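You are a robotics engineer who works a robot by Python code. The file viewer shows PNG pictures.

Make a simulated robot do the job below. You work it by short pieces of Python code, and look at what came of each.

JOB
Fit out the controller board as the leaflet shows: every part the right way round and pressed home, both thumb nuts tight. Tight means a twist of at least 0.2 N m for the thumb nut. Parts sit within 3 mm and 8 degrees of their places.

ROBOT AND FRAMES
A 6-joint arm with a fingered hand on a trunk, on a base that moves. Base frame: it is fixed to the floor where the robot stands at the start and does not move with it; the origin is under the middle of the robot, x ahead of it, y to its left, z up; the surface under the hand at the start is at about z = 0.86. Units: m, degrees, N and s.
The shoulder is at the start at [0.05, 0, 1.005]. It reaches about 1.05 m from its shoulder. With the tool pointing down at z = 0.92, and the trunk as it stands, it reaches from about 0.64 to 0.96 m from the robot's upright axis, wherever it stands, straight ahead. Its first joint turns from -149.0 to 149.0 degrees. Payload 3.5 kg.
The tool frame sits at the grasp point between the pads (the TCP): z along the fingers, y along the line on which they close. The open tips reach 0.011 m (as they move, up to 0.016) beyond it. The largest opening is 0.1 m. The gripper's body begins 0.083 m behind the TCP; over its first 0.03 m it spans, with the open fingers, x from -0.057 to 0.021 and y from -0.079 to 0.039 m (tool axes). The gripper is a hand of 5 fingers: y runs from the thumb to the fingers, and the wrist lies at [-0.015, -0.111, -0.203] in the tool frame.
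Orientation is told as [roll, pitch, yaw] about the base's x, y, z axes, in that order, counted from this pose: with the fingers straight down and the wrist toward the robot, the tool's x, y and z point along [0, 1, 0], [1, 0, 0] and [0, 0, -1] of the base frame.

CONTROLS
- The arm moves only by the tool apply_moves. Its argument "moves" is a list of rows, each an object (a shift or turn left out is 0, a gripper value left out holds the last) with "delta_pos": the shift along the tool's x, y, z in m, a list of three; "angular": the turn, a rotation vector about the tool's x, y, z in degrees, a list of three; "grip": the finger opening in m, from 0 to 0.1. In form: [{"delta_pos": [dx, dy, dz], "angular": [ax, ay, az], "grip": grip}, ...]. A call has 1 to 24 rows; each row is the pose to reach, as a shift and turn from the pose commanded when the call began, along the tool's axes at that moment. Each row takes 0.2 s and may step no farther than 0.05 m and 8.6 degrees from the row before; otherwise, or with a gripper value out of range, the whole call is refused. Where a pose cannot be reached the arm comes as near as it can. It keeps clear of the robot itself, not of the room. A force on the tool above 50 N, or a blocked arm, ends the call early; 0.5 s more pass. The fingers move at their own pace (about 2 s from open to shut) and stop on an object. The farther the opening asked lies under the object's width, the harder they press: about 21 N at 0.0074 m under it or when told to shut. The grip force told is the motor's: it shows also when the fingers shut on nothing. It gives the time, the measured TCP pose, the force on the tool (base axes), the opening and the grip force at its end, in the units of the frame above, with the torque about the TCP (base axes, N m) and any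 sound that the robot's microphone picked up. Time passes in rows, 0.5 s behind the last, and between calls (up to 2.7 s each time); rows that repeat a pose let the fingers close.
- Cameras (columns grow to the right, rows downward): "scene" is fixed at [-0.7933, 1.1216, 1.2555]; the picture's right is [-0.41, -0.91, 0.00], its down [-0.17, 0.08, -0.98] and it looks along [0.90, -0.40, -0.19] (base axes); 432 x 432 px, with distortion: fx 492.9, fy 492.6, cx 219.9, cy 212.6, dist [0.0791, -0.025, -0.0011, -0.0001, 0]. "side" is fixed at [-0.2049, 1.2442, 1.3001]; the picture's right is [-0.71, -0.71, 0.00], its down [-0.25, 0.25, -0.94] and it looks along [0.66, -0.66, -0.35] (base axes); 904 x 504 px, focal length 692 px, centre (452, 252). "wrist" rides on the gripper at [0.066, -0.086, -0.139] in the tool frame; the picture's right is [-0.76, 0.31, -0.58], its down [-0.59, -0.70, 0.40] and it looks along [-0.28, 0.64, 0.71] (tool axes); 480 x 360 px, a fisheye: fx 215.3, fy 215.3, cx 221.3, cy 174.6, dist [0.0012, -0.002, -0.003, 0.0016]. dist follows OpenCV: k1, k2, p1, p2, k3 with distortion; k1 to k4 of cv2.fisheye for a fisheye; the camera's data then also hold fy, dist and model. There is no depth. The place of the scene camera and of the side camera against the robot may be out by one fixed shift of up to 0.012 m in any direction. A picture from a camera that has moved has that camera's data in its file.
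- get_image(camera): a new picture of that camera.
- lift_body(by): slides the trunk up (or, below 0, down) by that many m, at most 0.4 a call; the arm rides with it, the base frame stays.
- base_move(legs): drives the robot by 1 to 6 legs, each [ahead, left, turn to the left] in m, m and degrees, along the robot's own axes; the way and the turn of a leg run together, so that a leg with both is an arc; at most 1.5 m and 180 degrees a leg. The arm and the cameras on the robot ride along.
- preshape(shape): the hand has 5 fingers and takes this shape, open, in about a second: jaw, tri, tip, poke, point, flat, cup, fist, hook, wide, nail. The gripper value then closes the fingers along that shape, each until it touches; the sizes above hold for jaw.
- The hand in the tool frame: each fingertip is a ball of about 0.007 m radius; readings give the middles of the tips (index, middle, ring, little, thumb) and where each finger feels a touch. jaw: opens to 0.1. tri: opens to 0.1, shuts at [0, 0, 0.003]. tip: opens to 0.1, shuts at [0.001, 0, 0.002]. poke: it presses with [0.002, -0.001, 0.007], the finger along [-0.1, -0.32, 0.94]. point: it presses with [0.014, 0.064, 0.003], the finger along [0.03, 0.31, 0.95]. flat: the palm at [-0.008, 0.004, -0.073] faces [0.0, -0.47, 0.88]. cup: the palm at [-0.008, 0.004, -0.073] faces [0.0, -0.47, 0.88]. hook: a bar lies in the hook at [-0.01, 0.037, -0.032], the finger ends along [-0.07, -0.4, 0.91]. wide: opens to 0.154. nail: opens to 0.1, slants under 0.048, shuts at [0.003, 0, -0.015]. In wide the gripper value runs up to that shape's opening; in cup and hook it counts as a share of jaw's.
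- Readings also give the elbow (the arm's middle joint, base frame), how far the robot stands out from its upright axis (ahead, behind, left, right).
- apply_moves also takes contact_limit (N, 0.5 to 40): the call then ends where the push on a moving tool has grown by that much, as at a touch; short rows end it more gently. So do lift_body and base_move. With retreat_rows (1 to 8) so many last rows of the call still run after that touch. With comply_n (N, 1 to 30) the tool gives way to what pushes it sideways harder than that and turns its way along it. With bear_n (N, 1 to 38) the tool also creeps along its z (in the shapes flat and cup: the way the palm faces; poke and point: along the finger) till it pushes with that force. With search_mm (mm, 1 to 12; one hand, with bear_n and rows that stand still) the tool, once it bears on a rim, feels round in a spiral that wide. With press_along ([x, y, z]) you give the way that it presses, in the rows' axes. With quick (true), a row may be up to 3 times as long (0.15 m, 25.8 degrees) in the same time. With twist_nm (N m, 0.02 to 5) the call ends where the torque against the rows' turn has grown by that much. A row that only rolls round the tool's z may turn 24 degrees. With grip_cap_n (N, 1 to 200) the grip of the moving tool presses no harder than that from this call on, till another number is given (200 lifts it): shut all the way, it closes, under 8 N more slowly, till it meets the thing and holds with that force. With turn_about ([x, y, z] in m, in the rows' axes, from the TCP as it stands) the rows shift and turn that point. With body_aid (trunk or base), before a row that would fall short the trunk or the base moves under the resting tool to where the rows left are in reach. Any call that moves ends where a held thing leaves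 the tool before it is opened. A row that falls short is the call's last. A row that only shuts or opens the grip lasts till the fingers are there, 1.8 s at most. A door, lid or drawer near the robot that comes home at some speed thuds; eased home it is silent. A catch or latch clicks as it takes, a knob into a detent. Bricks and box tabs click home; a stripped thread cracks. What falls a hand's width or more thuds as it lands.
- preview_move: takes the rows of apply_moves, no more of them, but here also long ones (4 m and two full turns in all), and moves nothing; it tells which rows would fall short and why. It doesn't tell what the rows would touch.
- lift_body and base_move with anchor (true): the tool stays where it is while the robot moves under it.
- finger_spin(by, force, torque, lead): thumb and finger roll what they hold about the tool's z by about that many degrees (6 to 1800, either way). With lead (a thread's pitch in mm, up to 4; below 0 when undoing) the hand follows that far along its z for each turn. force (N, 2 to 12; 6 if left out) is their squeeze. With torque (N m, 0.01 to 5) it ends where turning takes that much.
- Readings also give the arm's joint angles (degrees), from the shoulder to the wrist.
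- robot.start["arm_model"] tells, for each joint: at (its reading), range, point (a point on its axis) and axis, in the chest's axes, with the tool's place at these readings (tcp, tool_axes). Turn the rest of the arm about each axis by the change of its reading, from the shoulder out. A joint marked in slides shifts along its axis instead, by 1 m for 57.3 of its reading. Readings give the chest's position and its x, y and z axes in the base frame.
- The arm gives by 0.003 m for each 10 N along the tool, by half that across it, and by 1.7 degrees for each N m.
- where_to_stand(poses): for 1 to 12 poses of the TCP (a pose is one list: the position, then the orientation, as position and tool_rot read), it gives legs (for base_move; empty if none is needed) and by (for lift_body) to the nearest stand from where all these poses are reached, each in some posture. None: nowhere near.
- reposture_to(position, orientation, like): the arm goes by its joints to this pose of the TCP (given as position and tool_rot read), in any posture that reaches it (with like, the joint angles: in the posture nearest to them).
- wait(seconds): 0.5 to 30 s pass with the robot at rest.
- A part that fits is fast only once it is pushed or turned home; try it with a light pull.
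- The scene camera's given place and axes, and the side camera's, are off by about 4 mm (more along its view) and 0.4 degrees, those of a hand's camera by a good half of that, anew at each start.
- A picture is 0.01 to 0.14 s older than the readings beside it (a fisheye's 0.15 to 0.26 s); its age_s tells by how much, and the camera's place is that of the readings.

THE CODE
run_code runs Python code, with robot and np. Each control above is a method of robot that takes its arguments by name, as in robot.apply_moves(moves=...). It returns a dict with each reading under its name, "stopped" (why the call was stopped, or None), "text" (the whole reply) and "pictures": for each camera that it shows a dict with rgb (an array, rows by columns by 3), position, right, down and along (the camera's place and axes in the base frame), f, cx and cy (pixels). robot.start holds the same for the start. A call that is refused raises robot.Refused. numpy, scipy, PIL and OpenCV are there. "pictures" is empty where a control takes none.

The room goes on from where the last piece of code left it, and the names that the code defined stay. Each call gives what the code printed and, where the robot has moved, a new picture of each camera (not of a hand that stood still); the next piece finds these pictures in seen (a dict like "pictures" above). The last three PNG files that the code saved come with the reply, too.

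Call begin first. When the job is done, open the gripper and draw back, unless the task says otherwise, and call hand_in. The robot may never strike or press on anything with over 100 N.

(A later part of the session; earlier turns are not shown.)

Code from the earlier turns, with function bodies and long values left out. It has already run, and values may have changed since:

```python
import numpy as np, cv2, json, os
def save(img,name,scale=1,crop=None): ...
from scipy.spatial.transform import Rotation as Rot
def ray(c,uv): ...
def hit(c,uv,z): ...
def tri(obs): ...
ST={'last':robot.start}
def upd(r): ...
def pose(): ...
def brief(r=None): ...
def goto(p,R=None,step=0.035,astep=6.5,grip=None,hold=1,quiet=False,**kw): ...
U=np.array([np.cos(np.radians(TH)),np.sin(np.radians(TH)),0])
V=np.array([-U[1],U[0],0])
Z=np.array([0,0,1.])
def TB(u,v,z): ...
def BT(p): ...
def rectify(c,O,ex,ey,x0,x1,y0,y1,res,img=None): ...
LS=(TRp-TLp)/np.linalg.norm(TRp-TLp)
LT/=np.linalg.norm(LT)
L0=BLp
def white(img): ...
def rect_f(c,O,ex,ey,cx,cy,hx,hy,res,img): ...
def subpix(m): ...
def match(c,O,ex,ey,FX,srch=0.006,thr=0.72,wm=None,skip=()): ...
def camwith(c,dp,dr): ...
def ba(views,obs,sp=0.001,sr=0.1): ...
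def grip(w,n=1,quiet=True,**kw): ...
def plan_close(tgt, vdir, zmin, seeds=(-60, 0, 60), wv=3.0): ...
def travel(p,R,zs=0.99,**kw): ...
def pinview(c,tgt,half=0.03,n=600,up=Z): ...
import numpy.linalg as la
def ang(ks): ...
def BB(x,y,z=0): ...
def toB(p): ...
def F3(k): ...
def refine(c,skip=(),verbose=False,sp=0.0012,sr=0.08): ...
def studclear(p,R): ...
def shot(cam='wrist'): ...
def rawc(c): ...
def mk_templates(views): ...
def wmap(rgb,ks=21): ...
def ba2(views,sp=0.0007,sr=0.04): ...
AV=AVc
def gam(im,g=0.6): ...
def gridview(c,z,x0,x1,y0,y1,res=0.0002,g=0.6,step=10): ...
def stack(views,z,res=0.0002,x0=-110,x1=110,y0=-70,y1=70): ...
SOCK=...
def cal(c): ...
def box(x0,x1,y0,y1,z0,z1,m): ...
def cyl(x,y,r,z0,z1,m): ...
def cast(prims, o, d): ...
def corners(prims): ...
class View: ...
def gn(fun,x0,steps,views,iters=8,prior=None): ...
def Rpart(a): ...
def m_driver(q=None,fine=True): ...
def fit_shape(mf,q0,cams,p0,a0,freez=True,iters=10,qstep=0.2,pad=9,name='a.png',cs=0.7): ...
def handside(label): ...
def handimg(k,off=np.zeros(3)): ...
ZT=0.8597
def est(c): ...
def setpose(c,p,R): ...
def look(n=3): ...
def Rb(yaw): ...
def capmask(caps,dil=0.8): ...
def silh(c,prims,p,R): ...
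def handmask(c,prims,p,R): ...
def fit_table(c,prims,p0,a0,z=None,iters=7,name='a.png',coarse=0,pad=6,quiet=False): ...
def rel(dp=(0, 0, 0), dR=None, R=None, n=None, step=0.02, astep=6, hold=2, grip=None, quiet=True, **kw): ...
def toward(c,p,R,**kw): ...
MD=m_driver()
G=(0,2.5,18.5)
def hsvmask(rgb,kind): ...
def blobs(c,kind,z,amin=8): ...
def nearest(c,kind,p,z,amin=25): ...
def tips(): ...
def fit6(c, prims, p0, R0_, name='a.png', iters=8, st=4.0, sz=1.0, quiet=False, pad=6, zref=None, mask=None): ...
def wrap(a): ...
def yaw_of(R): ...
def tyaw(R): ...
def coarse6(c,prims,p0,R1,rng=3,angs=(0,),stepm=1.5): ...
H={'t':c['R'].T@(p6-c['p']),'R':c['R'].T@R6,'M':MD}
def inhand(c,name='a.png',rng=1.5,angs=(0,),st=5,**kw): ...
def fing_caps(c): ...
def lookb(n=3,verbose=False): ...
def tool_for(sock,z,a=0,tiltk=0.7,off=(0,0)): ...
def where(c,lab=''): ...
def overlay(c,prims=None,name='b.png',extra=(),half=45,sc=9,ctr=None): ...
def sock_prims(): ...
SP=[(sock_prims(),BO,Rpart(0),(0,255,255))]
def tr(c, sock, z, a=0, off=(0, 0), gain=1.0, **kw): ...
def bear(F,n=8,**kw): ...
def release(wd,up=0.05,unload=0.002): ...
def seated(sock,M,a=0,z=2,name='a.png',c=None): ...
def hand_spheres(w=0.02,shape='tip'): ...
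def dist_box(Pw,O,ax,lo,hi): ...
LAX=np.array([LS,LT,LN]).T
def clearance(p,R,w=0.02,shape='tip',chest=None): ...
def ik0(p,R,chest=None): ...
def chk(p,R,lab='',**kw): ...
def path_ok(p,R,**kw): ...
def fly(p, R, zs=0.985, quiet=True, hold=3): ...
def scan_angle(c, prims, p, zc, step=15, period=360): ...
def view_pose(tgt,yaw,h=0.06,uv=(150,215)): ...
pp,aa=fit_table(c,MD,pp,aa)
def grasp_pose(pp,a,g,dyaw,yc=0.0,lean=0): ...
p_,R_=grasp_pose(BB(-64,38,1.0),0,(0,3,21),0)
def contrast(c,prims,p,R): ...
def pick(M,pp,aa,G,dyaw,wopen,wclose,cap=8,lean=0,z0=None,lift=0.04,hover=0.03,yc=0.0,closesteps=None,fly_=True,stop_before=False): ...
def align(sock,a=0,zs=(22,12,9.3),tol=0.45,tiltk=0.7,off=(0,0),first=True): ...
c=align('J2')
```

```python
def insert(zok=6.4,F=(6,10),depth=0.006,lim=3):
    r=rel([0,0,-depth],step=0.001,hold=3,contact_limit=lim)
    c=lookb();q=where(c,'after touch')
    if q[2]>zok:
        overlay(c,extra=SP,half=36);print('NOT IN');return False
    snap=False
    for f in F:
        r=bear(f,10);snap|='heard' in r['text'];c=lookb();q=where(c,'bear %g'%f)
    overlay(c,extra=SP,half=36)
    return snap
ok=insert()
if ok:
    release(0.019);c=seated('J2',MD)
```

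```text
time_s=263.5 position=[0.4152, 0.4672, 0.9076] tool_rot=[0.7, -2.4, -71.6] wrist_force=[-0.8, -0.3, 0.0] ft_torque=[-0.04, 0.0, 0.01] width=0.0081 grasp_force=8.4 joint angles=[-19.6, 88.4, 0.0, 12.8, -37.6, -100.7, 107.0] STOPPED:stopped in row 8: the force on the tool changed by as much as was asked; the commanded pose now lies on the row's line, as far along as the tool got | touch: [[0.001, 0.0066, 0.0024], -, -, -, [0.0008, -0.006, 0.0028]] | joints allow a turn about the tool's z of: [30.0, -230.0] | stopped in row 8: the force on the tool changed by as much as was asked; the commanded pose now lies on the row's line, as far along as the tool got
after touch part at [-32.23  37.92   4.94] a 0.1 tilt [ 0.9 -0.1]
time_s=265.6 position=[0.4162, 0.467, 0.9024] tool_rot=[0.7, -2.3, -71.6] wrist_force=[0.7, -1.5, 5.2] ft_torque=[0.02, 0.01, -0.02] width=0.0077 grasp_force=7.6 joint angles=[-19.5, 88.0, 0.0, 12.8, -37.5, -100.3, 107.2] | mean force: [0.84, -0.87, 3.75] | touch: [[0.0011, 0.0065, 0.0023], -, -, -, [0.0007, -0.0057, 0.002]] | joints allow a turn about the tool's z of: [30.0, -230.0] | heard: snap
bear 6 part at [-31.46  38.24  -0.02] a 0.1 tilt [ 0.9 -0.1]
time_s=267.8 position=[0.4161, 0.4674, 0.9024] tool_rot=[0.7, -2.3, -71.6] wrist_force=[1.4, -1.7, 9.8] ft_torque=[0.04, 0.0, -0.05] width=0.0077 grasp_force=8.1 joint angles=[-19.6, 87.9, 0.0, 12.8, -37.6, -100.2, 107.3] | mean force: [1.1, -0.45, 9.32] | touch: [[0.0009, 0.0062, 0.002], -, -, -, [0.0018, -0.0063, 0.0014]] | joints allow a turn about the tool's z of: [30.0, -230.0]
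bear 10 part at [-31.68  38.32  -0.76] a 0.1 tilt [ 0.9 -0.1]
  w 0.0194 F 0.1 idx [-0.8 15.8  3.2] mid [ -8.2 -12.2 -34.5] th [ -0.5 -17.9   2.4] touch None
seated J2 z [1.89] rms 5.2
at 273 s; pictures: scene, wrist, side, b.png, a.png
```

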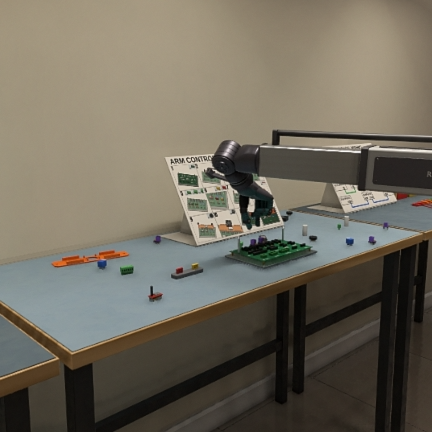

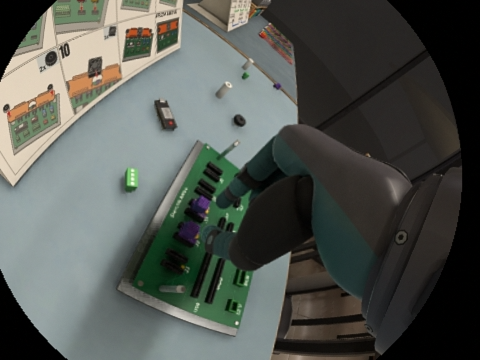

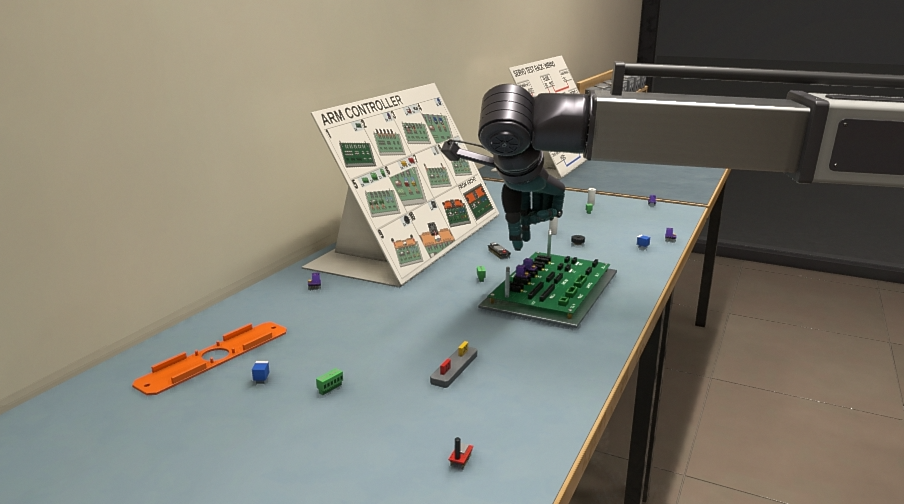

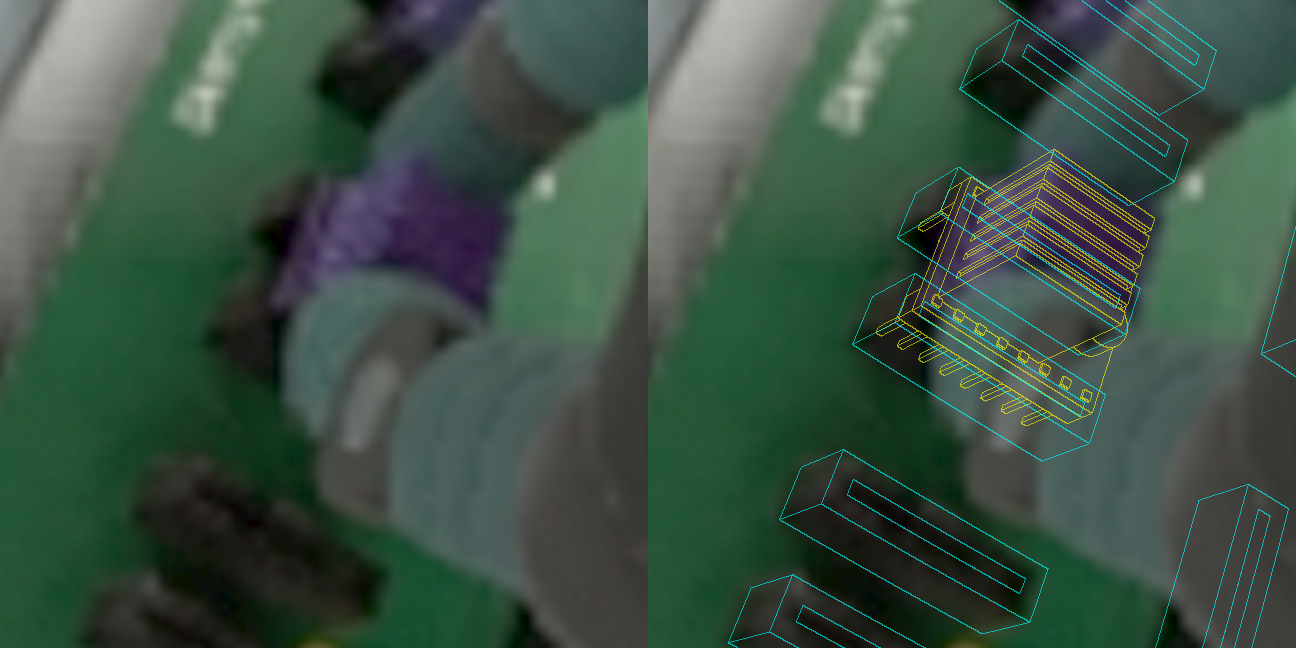

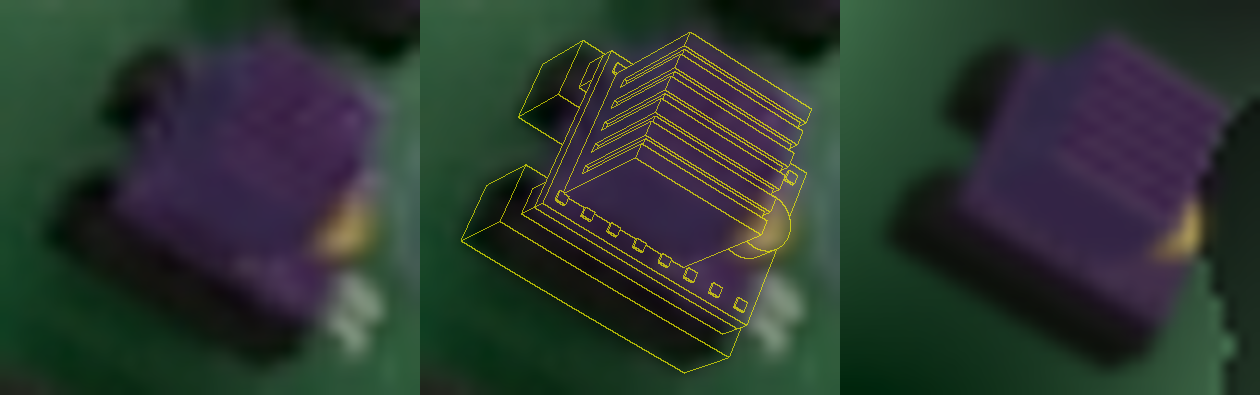

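```python
def basepos(): 
    r=ST['last'];b=r['robot x, y, heading'];return BT(np.array([b[0],b[1],0]))[:2],b[2]
def base_to(u,v,park=True):
    b,hd=basepos()
    if park: fly(TB(b[0]+0.67,b[1],1.02),Rb(0),zs=1.02)
    d=TB(u-b[0],v-b[1],0);h=np.radians(hd)
    r=upd(robot.base_move(legs=[[float(d[0]*np.cos(h)+d[1]*np.sin(h)),float(-d[0]*np.sin(h)+d[1]*np.cos(h)),0]]))
    if r['stopped']: brief(r)
    upd(robot.wait(seconds=0.5))
    print('base',basepos(),'tcp',BT(pose()[0]))
base_to(-0.03,0.56)
tg=TB(0.845,0.43,0.875)
for yw in(0,-20,-40):
    pv,Rv=view_pose(tg,yw,h=0.07);chk(pv,Rv)
    pv,Rv=view_pose(tg,yw,h=0.07,uv=(190,150));chk(pv,Rv)
```

```text
base (array([-0.0341,  0.5549]), 18.9) tcp [0.6397 0.5546 1.022 ]
 tcp [0.855 0.389 0.93 ] yaw 0 q [ 14.  91.   0.  15.  10. -55. -17.] margin 37 {'leaf': np.float64(-0.021), 'wall': np.float64(0.057), 'stud': np.float64(0.2221)}
 tcp [0.759 0.389 0.93 ] yaw 0 q [ 16.  91.   0.  10.  11. -55. -19.] margin 47 {'leaf': np.float64(-0.008), 'wall': np.float64(0.153), 'stud': np.float64(0.1651)}
 tcp [0.84  0.388 0.93 ] yaw -20 q [ 11.  91.   0.  14.  -7. -54.  11.] margin 47 {'leaf': np.float64(-0.021), 'wall': np.float64(0.072), 'stud': np.float64(0.216)}
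 tcp [0.75  0.421 0.93 ] yaw -20 q [ 10.  91.   0.   9.  -8. -54.  13.] margin 47 {'leaf': np.float64(0.009), 'wall': np.float64(0.162), 'stud': np.float64(0.1677)}
 tcp [0.826 0.392 0.93 ] yaw -40 q [  8.  91.   0.  14. -22. -60.  38.] margin 47 {'leaf': np.float64(-0.021), 'wall': np.float64(0.088), 'stud': np.float64(0.2251)}
 tcp [0.753 0.454 0.93 ] yaw -40 q [  4.  91.   0.   9. -24. -62.  43.] margin 47 {'leaf': np.float64(0.037), 'wall': np.float64(0.161), 'stud': np.float64(0.1834)}
at 281 s; pictures: scene, wrist, side
```

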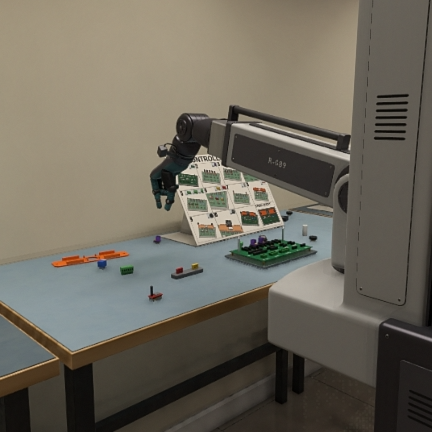

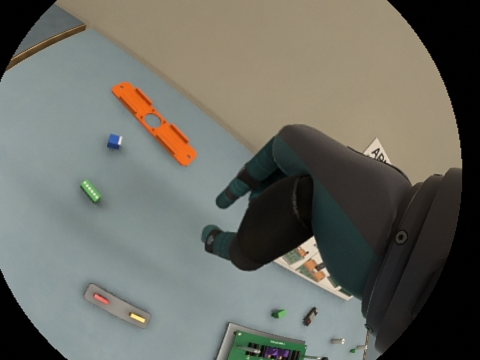

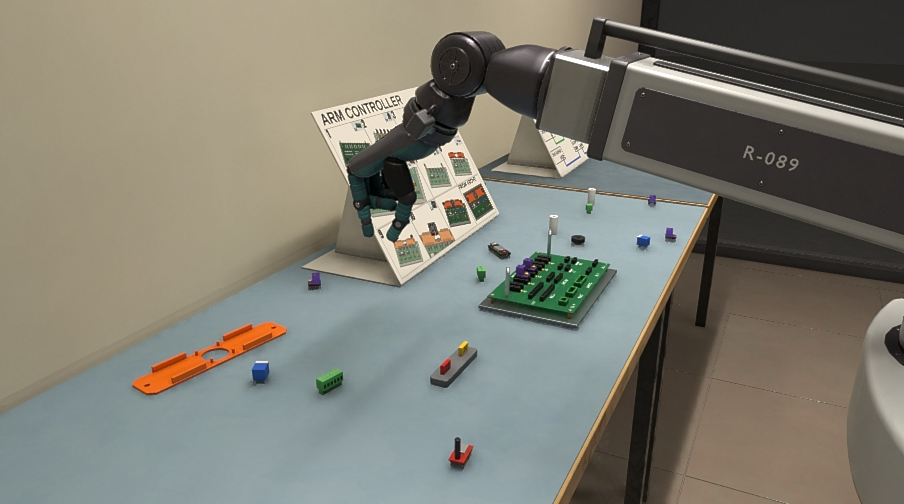

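```python
pv,Rv=view_pose(tg,-65,h=0.07,uv=(185,160));chk(pv,Rv)
fly(pv,Rv)
c=look();q_,d_=nearest(c,'purple',tg,ZT+0.015);print(BT(q_),d_)
pp,aa=scan_angle(c,MD,q_,0);pp,aa=fit_table(c,MD,pp,aa)
for dy in(90,-90,0,180): chk(*grasp_pose(pp,aa,G,dy),lab=str(dy),w=0.025)
save(rectify(c,L0,LS,LT,-0.03,0.2,-0.03,0.31,0.0004),'b.png')
```

```text
tcp [0.78  0.476 0.93 ] yaw -65 q [ -1.  91.   0.  13. -35. -77.  70.] margin 38 {'leaf': np.float64(0.055), 'wall': np.float64(0.124), 'stud': np.float64(0.2169)}
[0.8421 0.432  0.8747] 0.0035444981840826004
scan [(np.float64(7.2), -150), (np.float64(8.1), -135), (np.float64(9.1), -165), (np.float64(9.8), -180), (np.float64(10.3), 165)]
fit [0.8442 0.4335 0.8597] a -147.1 rms 5.1 sd [0.07 0.08 0.41] in tool mm [39.2 67.8 67.3]
90 tcp [0.841 0.432 0.881] yaw -57 q [  3.  87.   0.  16. -32. -67.  62.] margin 34 {'leaf': np.float64(0.007), 'wall': np.float64(0.077), 'stud': np.float64(0.2448)}
-90 tcp [0.843 0.433 0.881] yaw 123 q [  13.   87.    0.   25.   27. -113. -131.] margin -63 {'leaf': np.float64(-0.055), 'wall': np.float64(-0.023), 'stud': np.float64(0.2732)}
0 tcp [0.842 0.433 0.881] yaw -147 q [   3.   87.    0.   25.  -23. -117.  139.] margin -57 {'leaf': np.float64(0.027), 'wall': np.float64(-0.034), 'stud': np.float64(0.2518)}
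180 tcp [0.843 0.431 0.881] yaw 33 q [ 15.  87.   0.  16.  30. -63. -56.] margin 26 {'leaf': np.float64(-0.021), 'wall': np.float64(0.053), 'stud': np.float64(0.1935)}
at 285 s; pictures: scene, wrist, side, a.png, b.png
```

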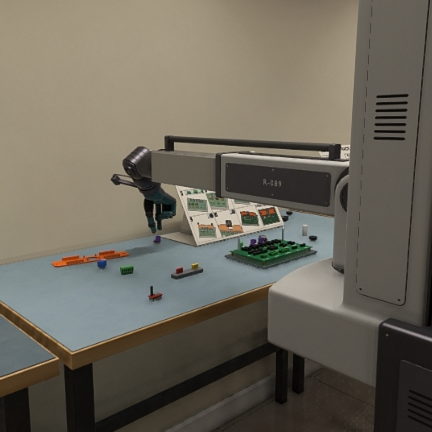

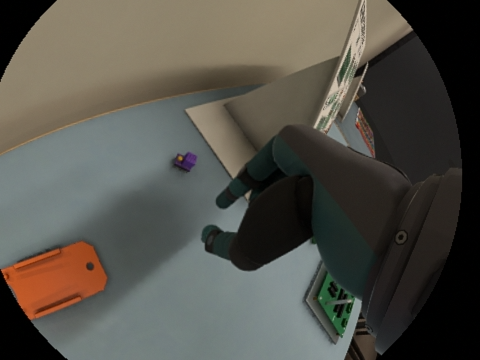

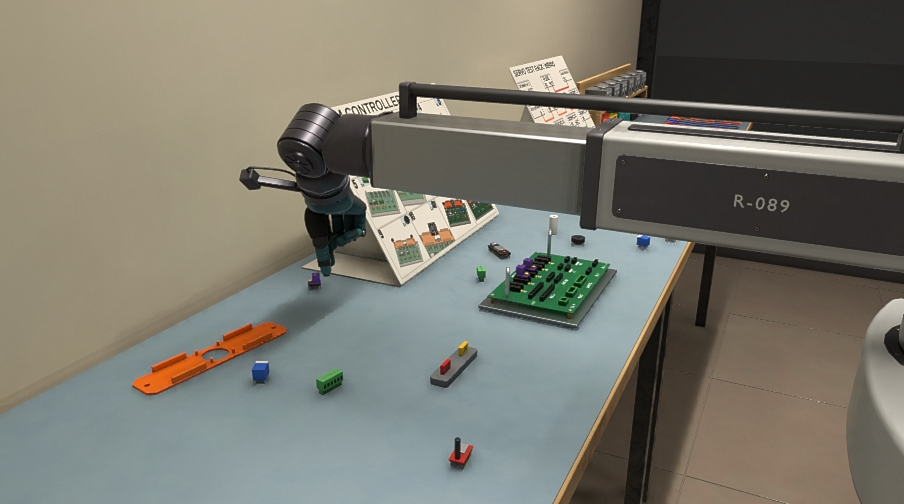

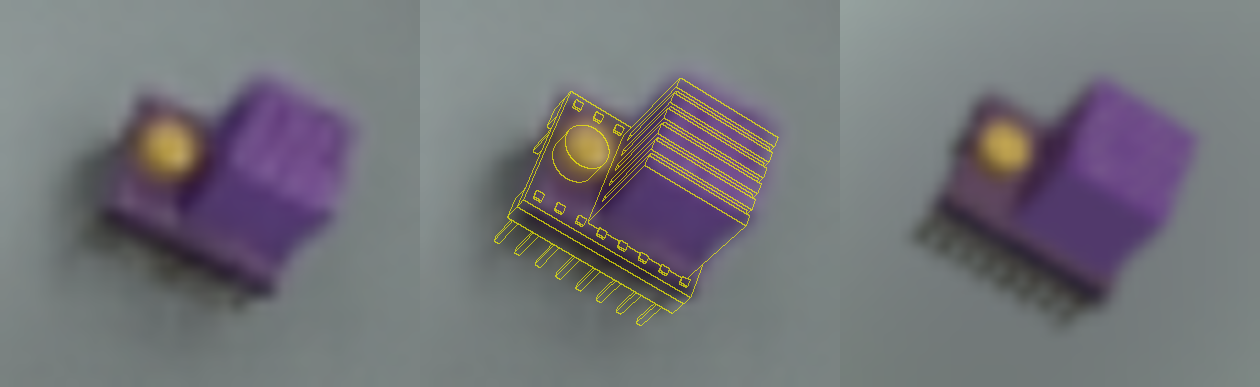

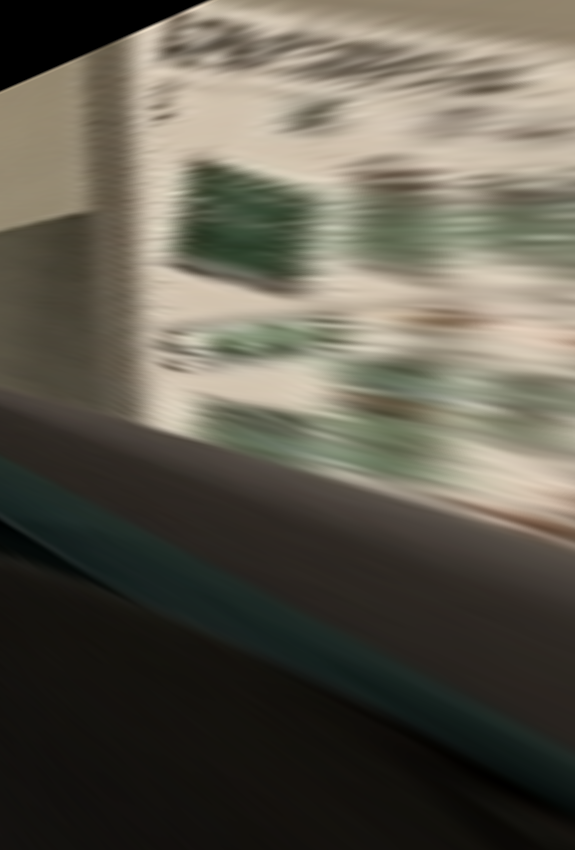

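```python
print(BT(hit(c,[(186,109),(245,198),(224,104),(258,149)],0.862)))
b0=AV[0];b1=AV[1]
print([BT(x[0]) for x in (tri([(b0,(146,84)),(b1,(156,91))]),)])
def edge_plane(c,uv1,uv2):
    n=np.cross(ray(c,uv1)[0],ray(c,uv2)[0]);return n/la.norm(n),c['position']
save(c['rgb'],'a.png',5,(170,0,400,210))
# which sphere is nearest
pg,Rg=grasp_pose(pp,aa,G,90);S_,nf=hand_spheres(0.025);Pw=pg+S_[:,:3]@Rg.T
d=dist_box(Pw,L0,LAX,np.array([-0.004,0,-0.014]),np.array([0.41,0.315,0.002]))-S_[:,3];i=np.argsort(d)[:4];print(S_[i]*1000,d[i],BT(Pw[i]))
```

```text
[[0.9138 0.3719 0.862 ]
 [0.7638 0.3738 0.862 ]
 [0.9061 0.2871 0.862 ]
 [0.8102 0.281  0.862 ]]
[array([0.7109, 0.3677, 0.8745])]
[[-36.  22. -82.  21.]
 [-36.  10. -90.  21.]
 [-36.  -2. -98.  21.]
 [-39.  28. -75.   8.]] [0.0066 0.0095 0.0177 0.0193] [[0.823  0.3935 0.963 ]
 [0.8165 0.4036 0.971 ]
 [0.81   0.4137 0.979 ]
 [0.8238 0.3869 0.956 ]]
at 285 s; pictures: a.png
```

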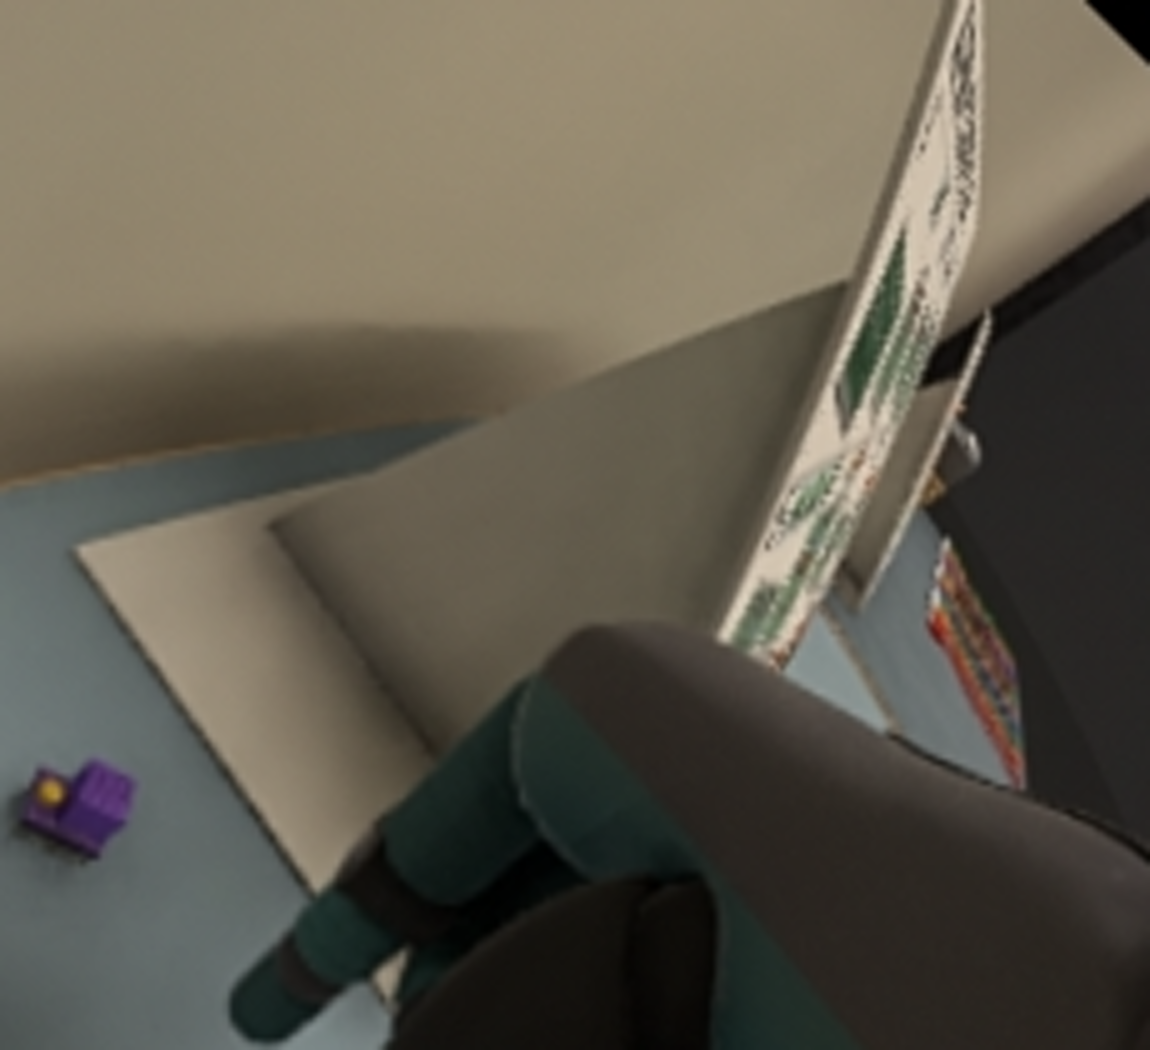

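```python
def grasp_pose(pp,a,g,dyaw,yc=0.0,lean=0):
    lx,ly=lean if isinstance(lean,tuple) else (lean,0)
    R=Rb(a+dyaw)@Rot.from_euler('y',ly,degrees=True).as_matrix()@Rot.from_euler('x',lx,degrees=True).as_matrix()
    return pp+Rpart(a)@np.array(g)/1000-R@np.array([0.001,yc/1000,0.0028]),R
for ly in(-10,-15,-20):
    pg,Rg=grasp_pose(pp,aa,G,90,lean=(0,ly))
    for h in(0,0.02,0.04,0.1): chk(pg+h*Z,Rg,lab=f'{ly} {h}',w=0.025)
    chk(*grasp_pose(BB(32,38,0),0,G,90,lean=(0,ly)),lab='J4',chest=TB(-0.187,0.19,1.125))
```

```text
-10 0 tcp [0.842 0.432 0.881] yaw -57 q [  1.  87.   0.  17. -37. -75.  59.] margin 17 {'leaf': np.float64(0.019), 'wall': np.float64(0.058), 'stud': np.float64(0.2644)}
-10 0.02 tcp [0.842 0.432 0.901] yaw -57 q [  1.  88.   0.  17. -37. -76.  58.] margin 18 {'leaf': np.float64(0.012), 'wall': np.float64(0.058), 'stud': np.float64(0.2656)}
-10 0.04 tcp [0.842 0.432 0.921] yaw -57 q [  1.  90.   0.  17. -36. -77.  57.] margin 18 {'leaf': np.float64(0.008), 'wall': np.float64(0.058), 'stud': np.float64(0.2682)}
-10 0.1 tcp [0.842 0.432 0.981] yaw -57 q [  1.  94.   0.  17. -36. -81.  54.] margin 17 {'leaf': np.float64(0.007), 'wall': np.float64(0.058), 'stud': np.float64(0.2842)}
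J4 tcp [0.546 0.246 0.902] yaw 90 q [   5.   88.    0.   11.   38.  -83. -101.] margin 32 {'leaf': np.float64(0.164), 'wall': np.float64(0.367), 'stud': np.float64(0.0142)}
-15 0 tcp [0.842 0.432 0.881] yaw -57 q [  1.  87.   0.  18. -39. -78.  57.] margin 9 {'leaf': np.float64(0.025), 'wall': np.float64(0.049), 'stud': np.float64(0.2692)}
-15 0.02 tcp [0.842 0.432 0.901] yaw -57 q [  1.  88.   0.  18. -39. -79.  56.] margin 9 {'leaf': np.float64(0.019), 'wall': np.float64(0.049), 'stud': np.float64(0.2705)}
-15 0.04 tcp [0.842 0.432 0.921] yaw -57 q [  1.  90.   0.  18. -39. -81.  55.] margin 9 {'leaf': np.float64(0.014), 'wall': np.float64(0.049), 'stud': np.float64(0.2732)}
-15 0.1 tcp [0.842 0.432 0.981] yaw -57 q [  1.  94.   0.  18. -38. -84.  52.] margin 8 {'leaf': np.float64(0.011), 'wall': np.float64(0.049), 'stud': np.float64(0.2894)}
J4 tcp [0.545 0.246 0.902] yaw 90 q [   5.   88.    0.   10.   39.  -79. -104.] margin 36 {'leaf': np.float64(0.168), 'wall': np.float64(0.375), 'stud': np.float64(0.0147)}
-20 0 tcp [0.842 0.432 0.881] yaw -57 q [ -0.  87.   0.  19. -41. -82.  55.] margin 0 {'leaf': np.float64(0.032), 'wall': np.float64(0.041), 'stud': np.float64(0.2741)}
-20 0.02 tcp [0.842 0.432 0.901] yaw -57 q [ -0.  88.   0.  19. -41. -83.  54.] margin 1 {'leaf': np.float64(0.026), 'wall': np.float64(0.041), 'stud': np.float64(0.2755)}
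-20 0.04 tcp [0.842 0.432 0.921] yaw -57 q [ -0.  89.   0.  19. -41. -84.  53.] margin 1 {'leaf': np.float64(0.02), 'wall': np.float64(0.041), 'stud': np.float64(0.2783)}
-20 0.1 tcp [0.842 0.432 0.981] yaw -57 q [ -0.  94.   0.  19. -41. -87.  50.] margin 0 {'leaf': np.float64(0.015), 'wall': np.float64(0.041), 'stud': np.float64(0.2923)}
J4 tcp [0.545 0.246 0.902] yaw 90 q [   5.   88.    0.    9.   40.  -75. -108.] margin 40 {'leaf': np.float64(0.168), 'wall': np.float64(0.383), 'stud': np.float64(0.0154)}
at 285 s; pictures: none, as the robot has not moved
```

```python
def tool_for(sock,z,a=0,tiltk=0.7,off=(0,0)):
    Rt=Rpart(a)@H['R'].T
    Rv=Rpart(a)@H['Rn'].T;Rv=Rot.from_euler('z',wrap(tyaw(Rt)-tyaw(Rv)),degrees=True).as_matrix()@Rv
    Rt=Rot.from_rotvec(tiltk*Rot.from_matrix(Rt@Rv.T).as_rotvec()).as_matrix()@Rv
    xy=SOCK[sock] if isinstance(sock,str) else sock
    return BB(xy[0]+off[0],xy[1]+off[1],z)-Rt@H['t'],Rt
_pick=pick
def pick(M,pp,aa,G,dyaw,*a,lean=0,**kw):
    out=_pick(M,pp,aa,G,dyaw,*a,lean=lean,**kw)
    H['Rn']=grasp_pose(np.zeros(3),0,G,dyaw,lean=lean)[1].T@Rpart(0)
    return out
pg,Rg=grasp_pose(pp,aa,G,90,lean=(0,-15))
w1=pg+0.045*V-0.01*U+0.03*Z
print(path_ok(w1,Rg));goto(w1,Rg,step=0.02,hold=3,quiet=True)
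c=look();toward(c,pg+0.024*Z,Rg,step=0.008,hold=3,contact_limit=2.5)
pick(MD,pp,aa,G,90,0.025,0.004,closesteps=[0.012,0.004],lean=(0,-15),fly_=False,hover=0.028,lift=0)
rel([0,0,0.015],step=0.004,hold=0);rel(0.06*V+0.005*Z-0.01*U,step=0.012,hold=0);rel([0,0,0.04],hold=3);tips()
c=look(5);inhand(c,name='c.png',st=15)
```

```text
[0.051  0.059  0.2164 0.2184 0.0189 0.0319]
 hover 0 [0.8452 0.4334 0.8597] -142.3 contrast 45
 hover 1 [0.8454 0.435  0.8597] -143.5 contrast 43
 hover 2 [0.8449 0.433  0.8597] -143.4 contrast 31
  err [-0.1 -0.8 -0.9] -0.2
 hover 3 [0.8445 0.4337 0.8597] -142.3 contrast 29
  err [-0.2  0.3  0.4] 1.5
  w 0.0162 F 7.6 idx [ 1.2 13.2  3. ] mid [ -7.5 -15.  -48.1] th [-0.2 -8.9  1.8] touch [[1.0, 7.8, 3.1], None, None, None, [1.6, -3.9, 1.7]]
fit6 in tool [ 8.7  1.4 19.3] axis in tool deg [-15.7   5.1] a -141.8 rel yaw 87.9 rms 3.6 sd [0.1  0.16 0.09 0.84 0.59 0.69]
  w 0.0082 F 7.9 idx [ 1.2 13.2  3. ] mid [ -8.  -15.  -48.9] th [ 1.5 -8.4  2.4] touch [[0.9, 8.4, 3.4], None, None, None, [1.1, -3.7, 2.8]]
fit6 in tool [ 8.3  3.2 19.5] axis in tool deg [-14.6   3.4] a -143.4 rel yaw 89.6 rms 4.0 sd [0.05 0.11 0.09 0.47 0.38 0.33]
at 301 s; pictures: scene, wrist, side, a.png, b.png, c.png
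```

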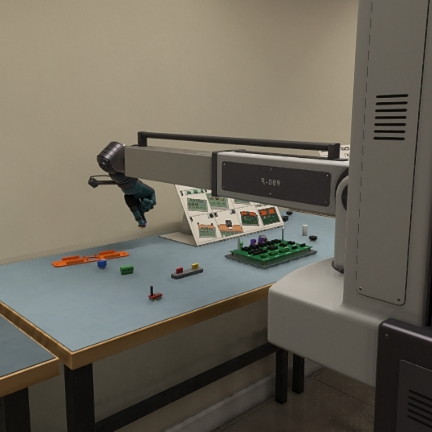

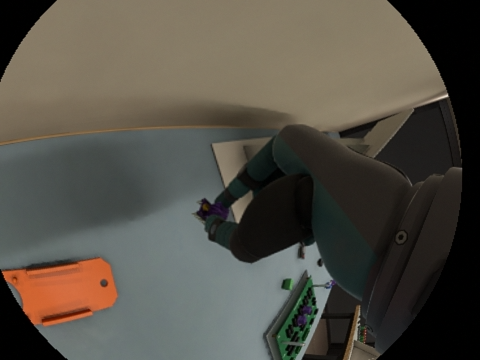

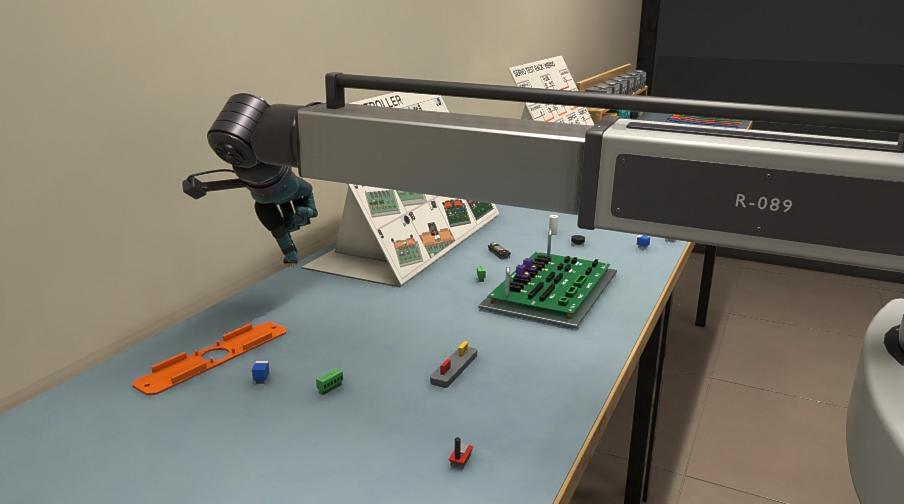

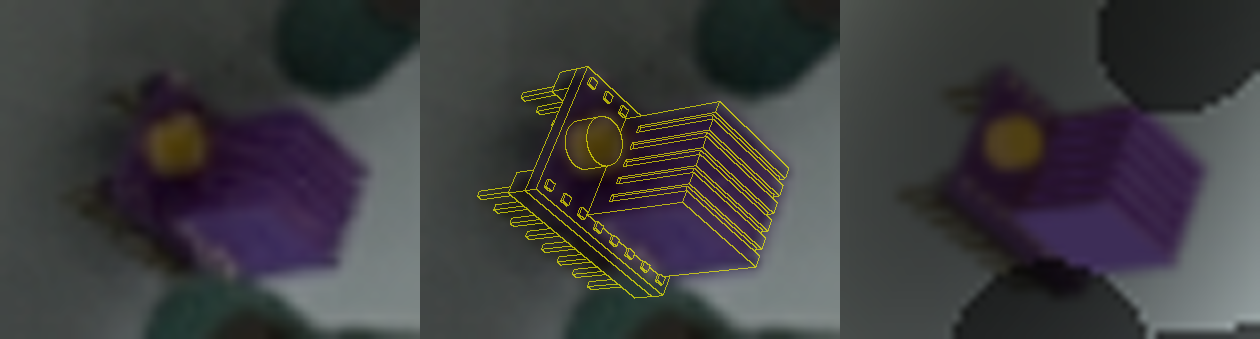

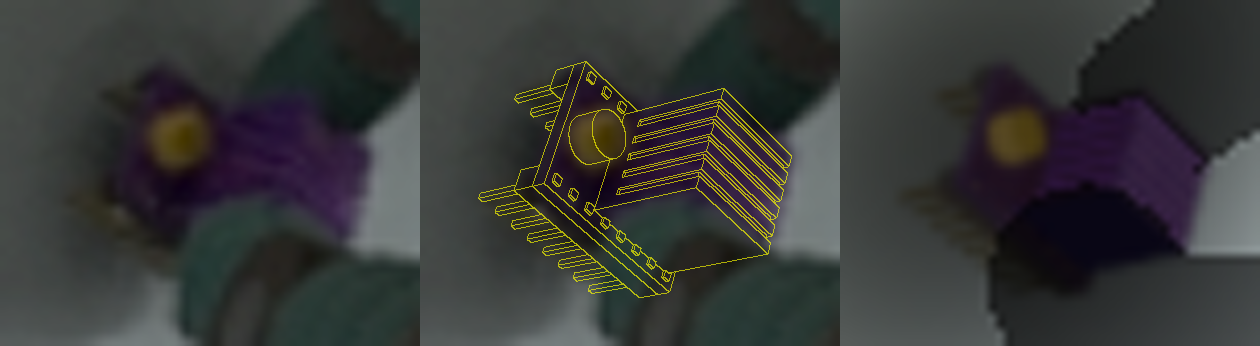

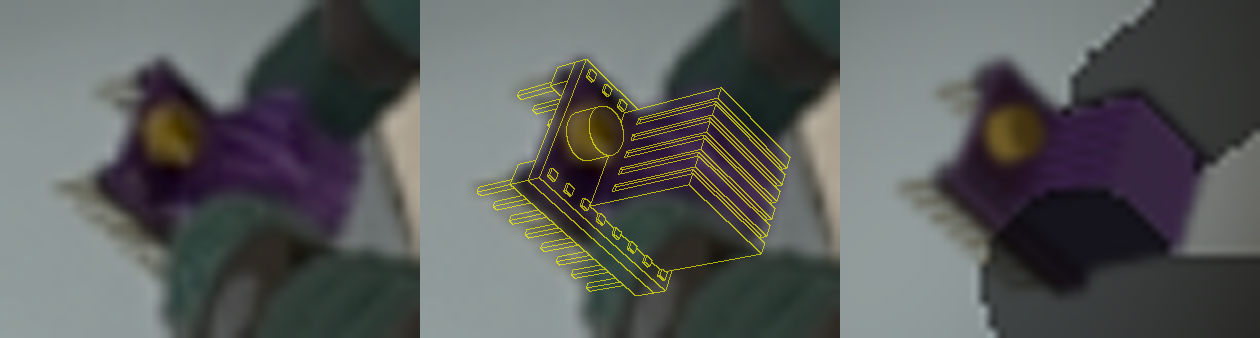

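```python
base_to(-0.187,0.20)
def remeasure(a=0,at=(0.58,0.47,0.95),st=4,**kw):
    pt,Rt=tool_for((0,0),0,a,tiltk=0.5)
    fly(TB(*at),Rt);tips();c=look(6);inhand(c,st=st,name='a.png',**kw);return c
remeasure(at=(0.55,0.44,0.93))
print(clearance(*tool_for('J4',0),w=0.008),clearance(*tool_for('J4',1),w=0.02))
c=align('J4');overlay(c,extra=SP,half=36)
```

```text
base (array([-0.1811,  0.2049]), 19.2) tcp [0.4892 0.209  1.0176]
  w 0.0086 F 7.7 idx [ 1.2 13.2  3. ] mid [ -8.  -15.  -48.9] th [-0.4 -9.   2.2] touch [[0.6, 9.4, 3.0], None, None, None, [0.6, -3.3, 2.0]]
fit6 in tool [ 8.2  2.5 19.7] axis in tool deg [-15.4   3. ] a 1.4 rel yaw 88.1 rms 3.5 sd [0.06 0.09 0.07 0.43 0.44 0.34]
{'leaf': np.float64(0.169), 'wall': np.float64(0.375), 'stud': np.float64(0.0135)} {'leaf': np.float64(0.169), 'wall': np.float64(0.375), 'stud': np.float64(0.0111)}
 part at [31.78 40.57 20.66] a 0.0 tilt [-0.9  0.4]
 part at [31.76 37.8  13.61] a 0.1 tilt [-0.9  0.5]
 part at [31.95 38.08  9.65] a 0.0 tilt [-1.   0.4]
at 321 s; pictures: scene, wrist, side, a.png, b.png
```

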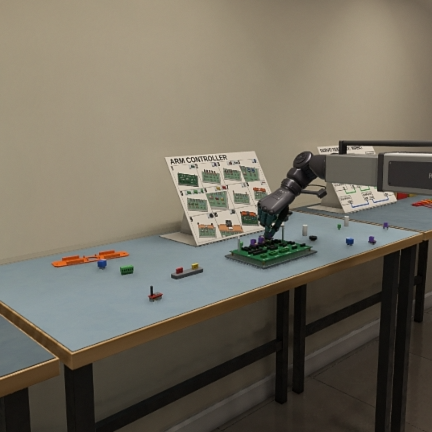

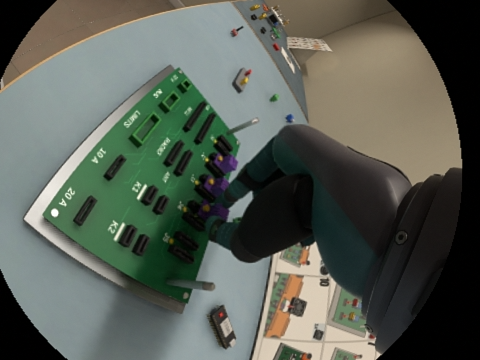

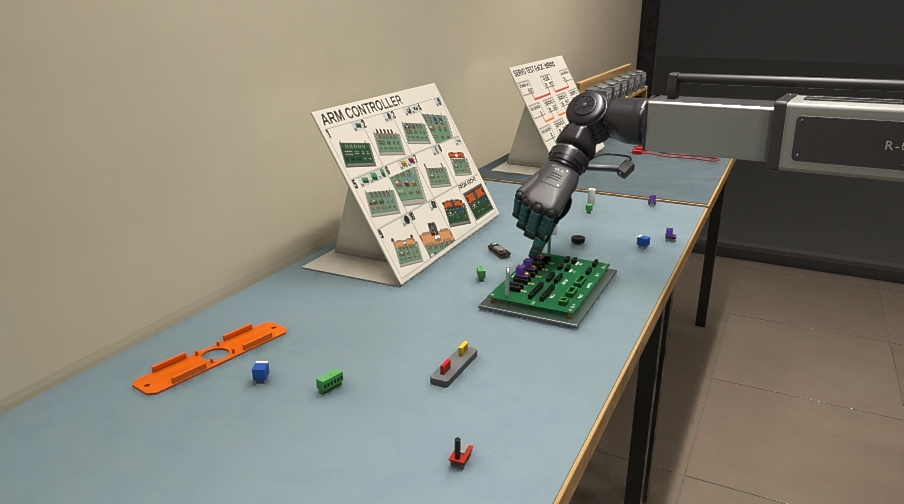

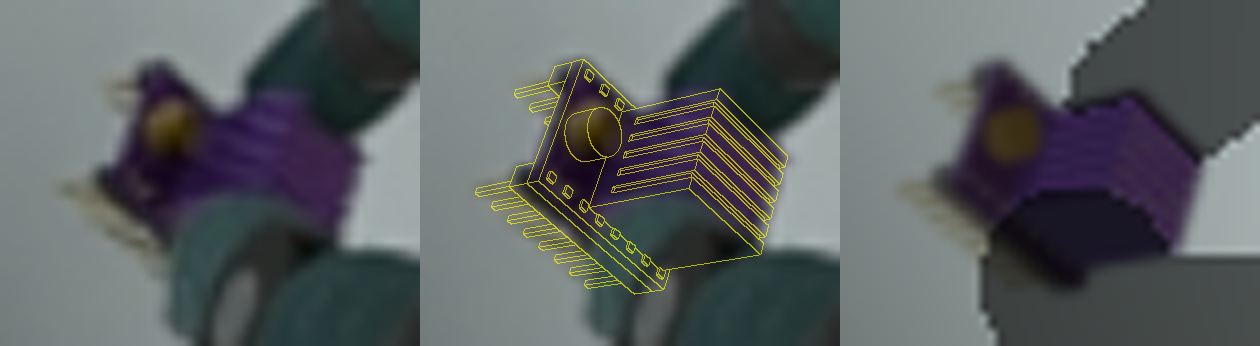

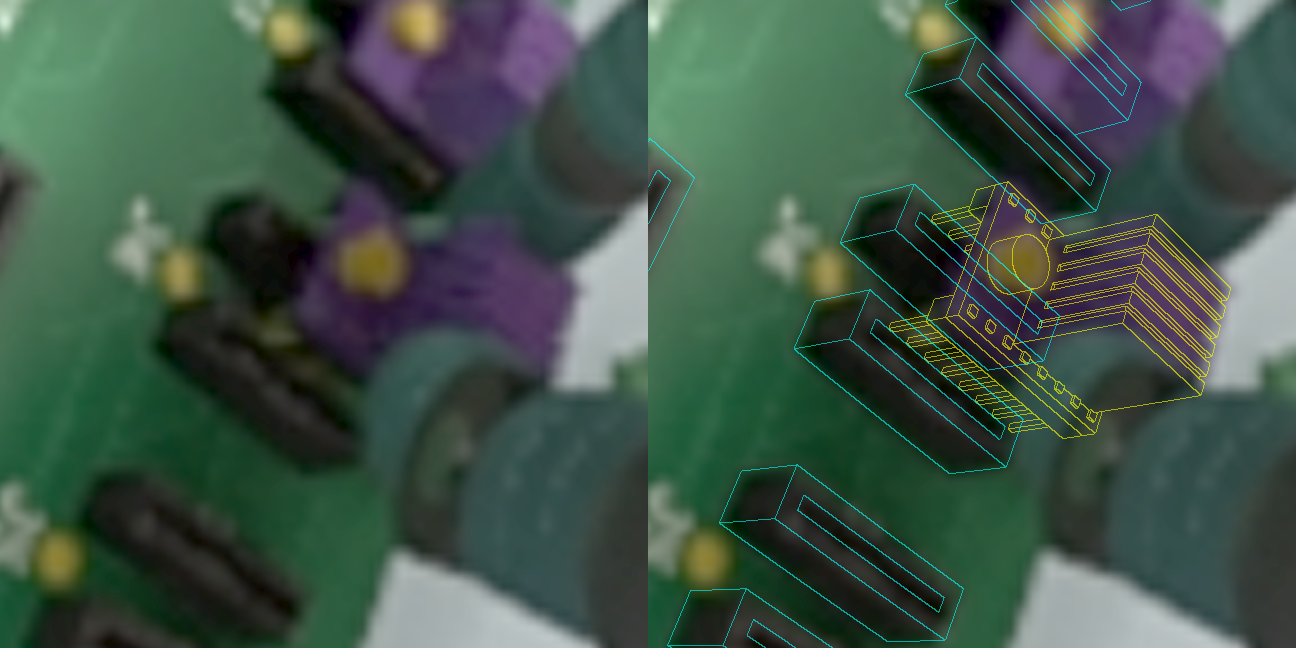

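```python
def bear(F,n=8,**kw):
    R=pose()[1]
    r=upd(robot.apply_moves(moves=[{} for i in range(n)],bear_n=F,press_along=(R.T@-Z).tolist(),**kw));brief(r);return r
ok=insert()
if ok:
    release(0.020);c=seated('J4',MD)
```

```text
time_s=322.4 position=[0.4393, 0.4044, 0.9083] tool_rot=[-15.2, -2.1, 107.0] wrist_force=[0.0, 0.4, 1.4] ft_torque=[-0.04, 0.01, 0.01] width=0.0087 grasp_force=7.9 joint angles=[7.7, 88.0, 0.0, 9.1, 41.1, -79.9, -104.8] STOPPED:stopped in row 6: the force on the tool changed by as much as was asked; the commanded pose now lies on the row's line, as far along as the tool got | touch: [[0.0011, 0.0094, 0.0028], -, -, -, [0.0003, -0.0042, 0.0024]] | joints allow a turn about the tool's z of: [250.0, -80.0] | stopped in row 6: the force on the tool changed by as much as was asked; the commanded pose now lies on the row's line, as far along as the tool got
after touch part at [32.11 37.53  6.47] a 0.0 tilt [-0.9  0.5]
NOT IN
at 322 s; pictures: scene, wrist, side, b.png
```

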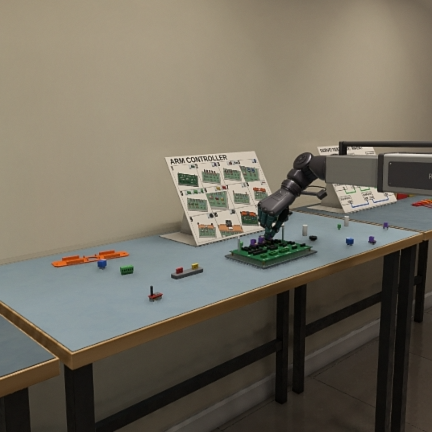

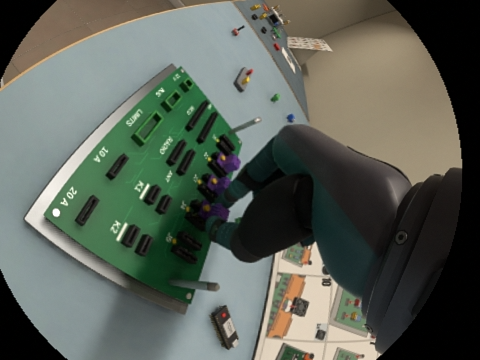

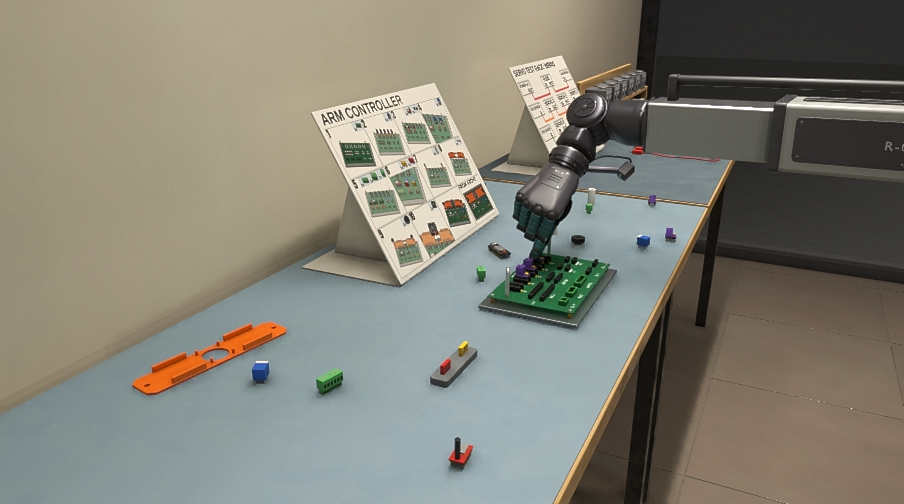

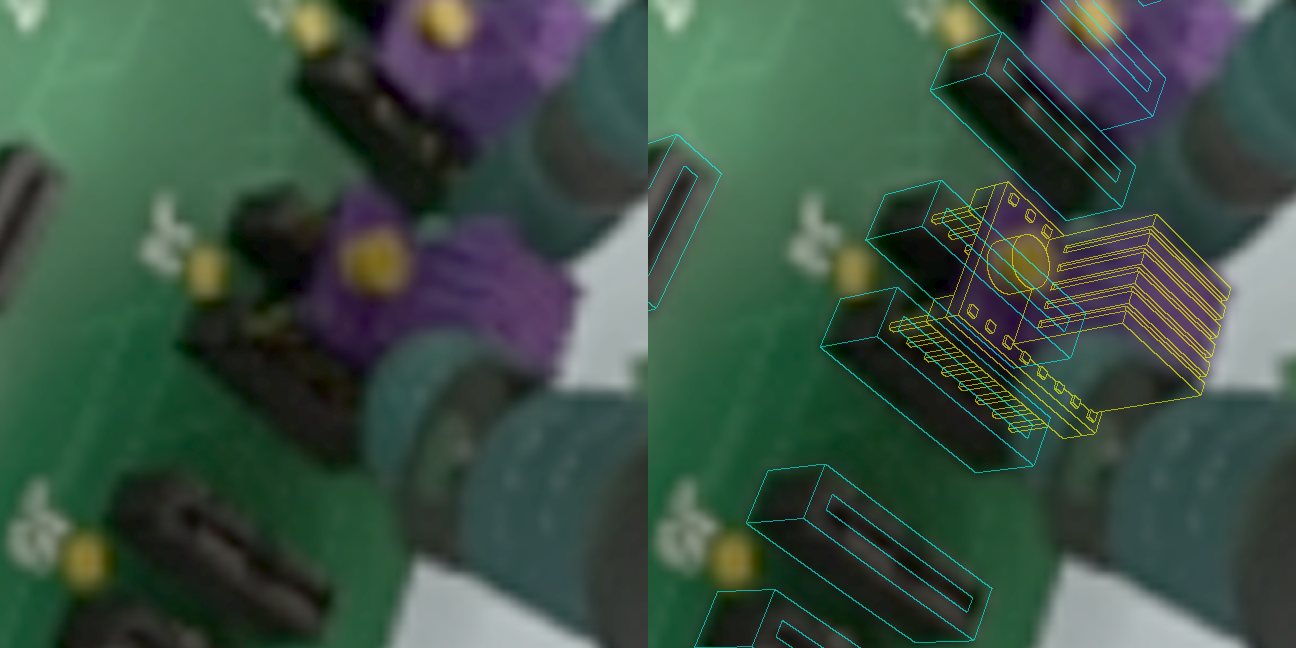

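```python
r=bear(6,10);c=lookb();q=where(c)
if 'snap' in r['text']:
    r=bear(10,8);c=lookb();q=where(c)
    release(0.020);c=seated('J4',MD)
else: overlay(c,extra=SP,half=36)
```

```text
time_s=324.7 position=[0.4386, 0.4048, 0.9056] tool_rot=[-15.3, -2.2, 106.9] wrist_force=[4.4, 0.7, 6.2] ft_torque=[0.04, 0.04, -0.03] width=0.0087 grasp_force=7.8 joint angles=[7.7, 87.8, 0.0, 9.1, 41.2, -79.7, -105.0] | mean force: [2.9, 1.03, 4.87] | touch: [[0.0008, 0.0088, 0.0033], -, -, -, [0.0001, -0.0031, 0.0018]] | joints allow a turn about the tool's z of: [250.0, -80.0]
 part at [32.28 37.73  5.26] a -0.0 tilt [-0.8  0.3]
at 325 s; pictures: scene, wrist, side, b.png
```

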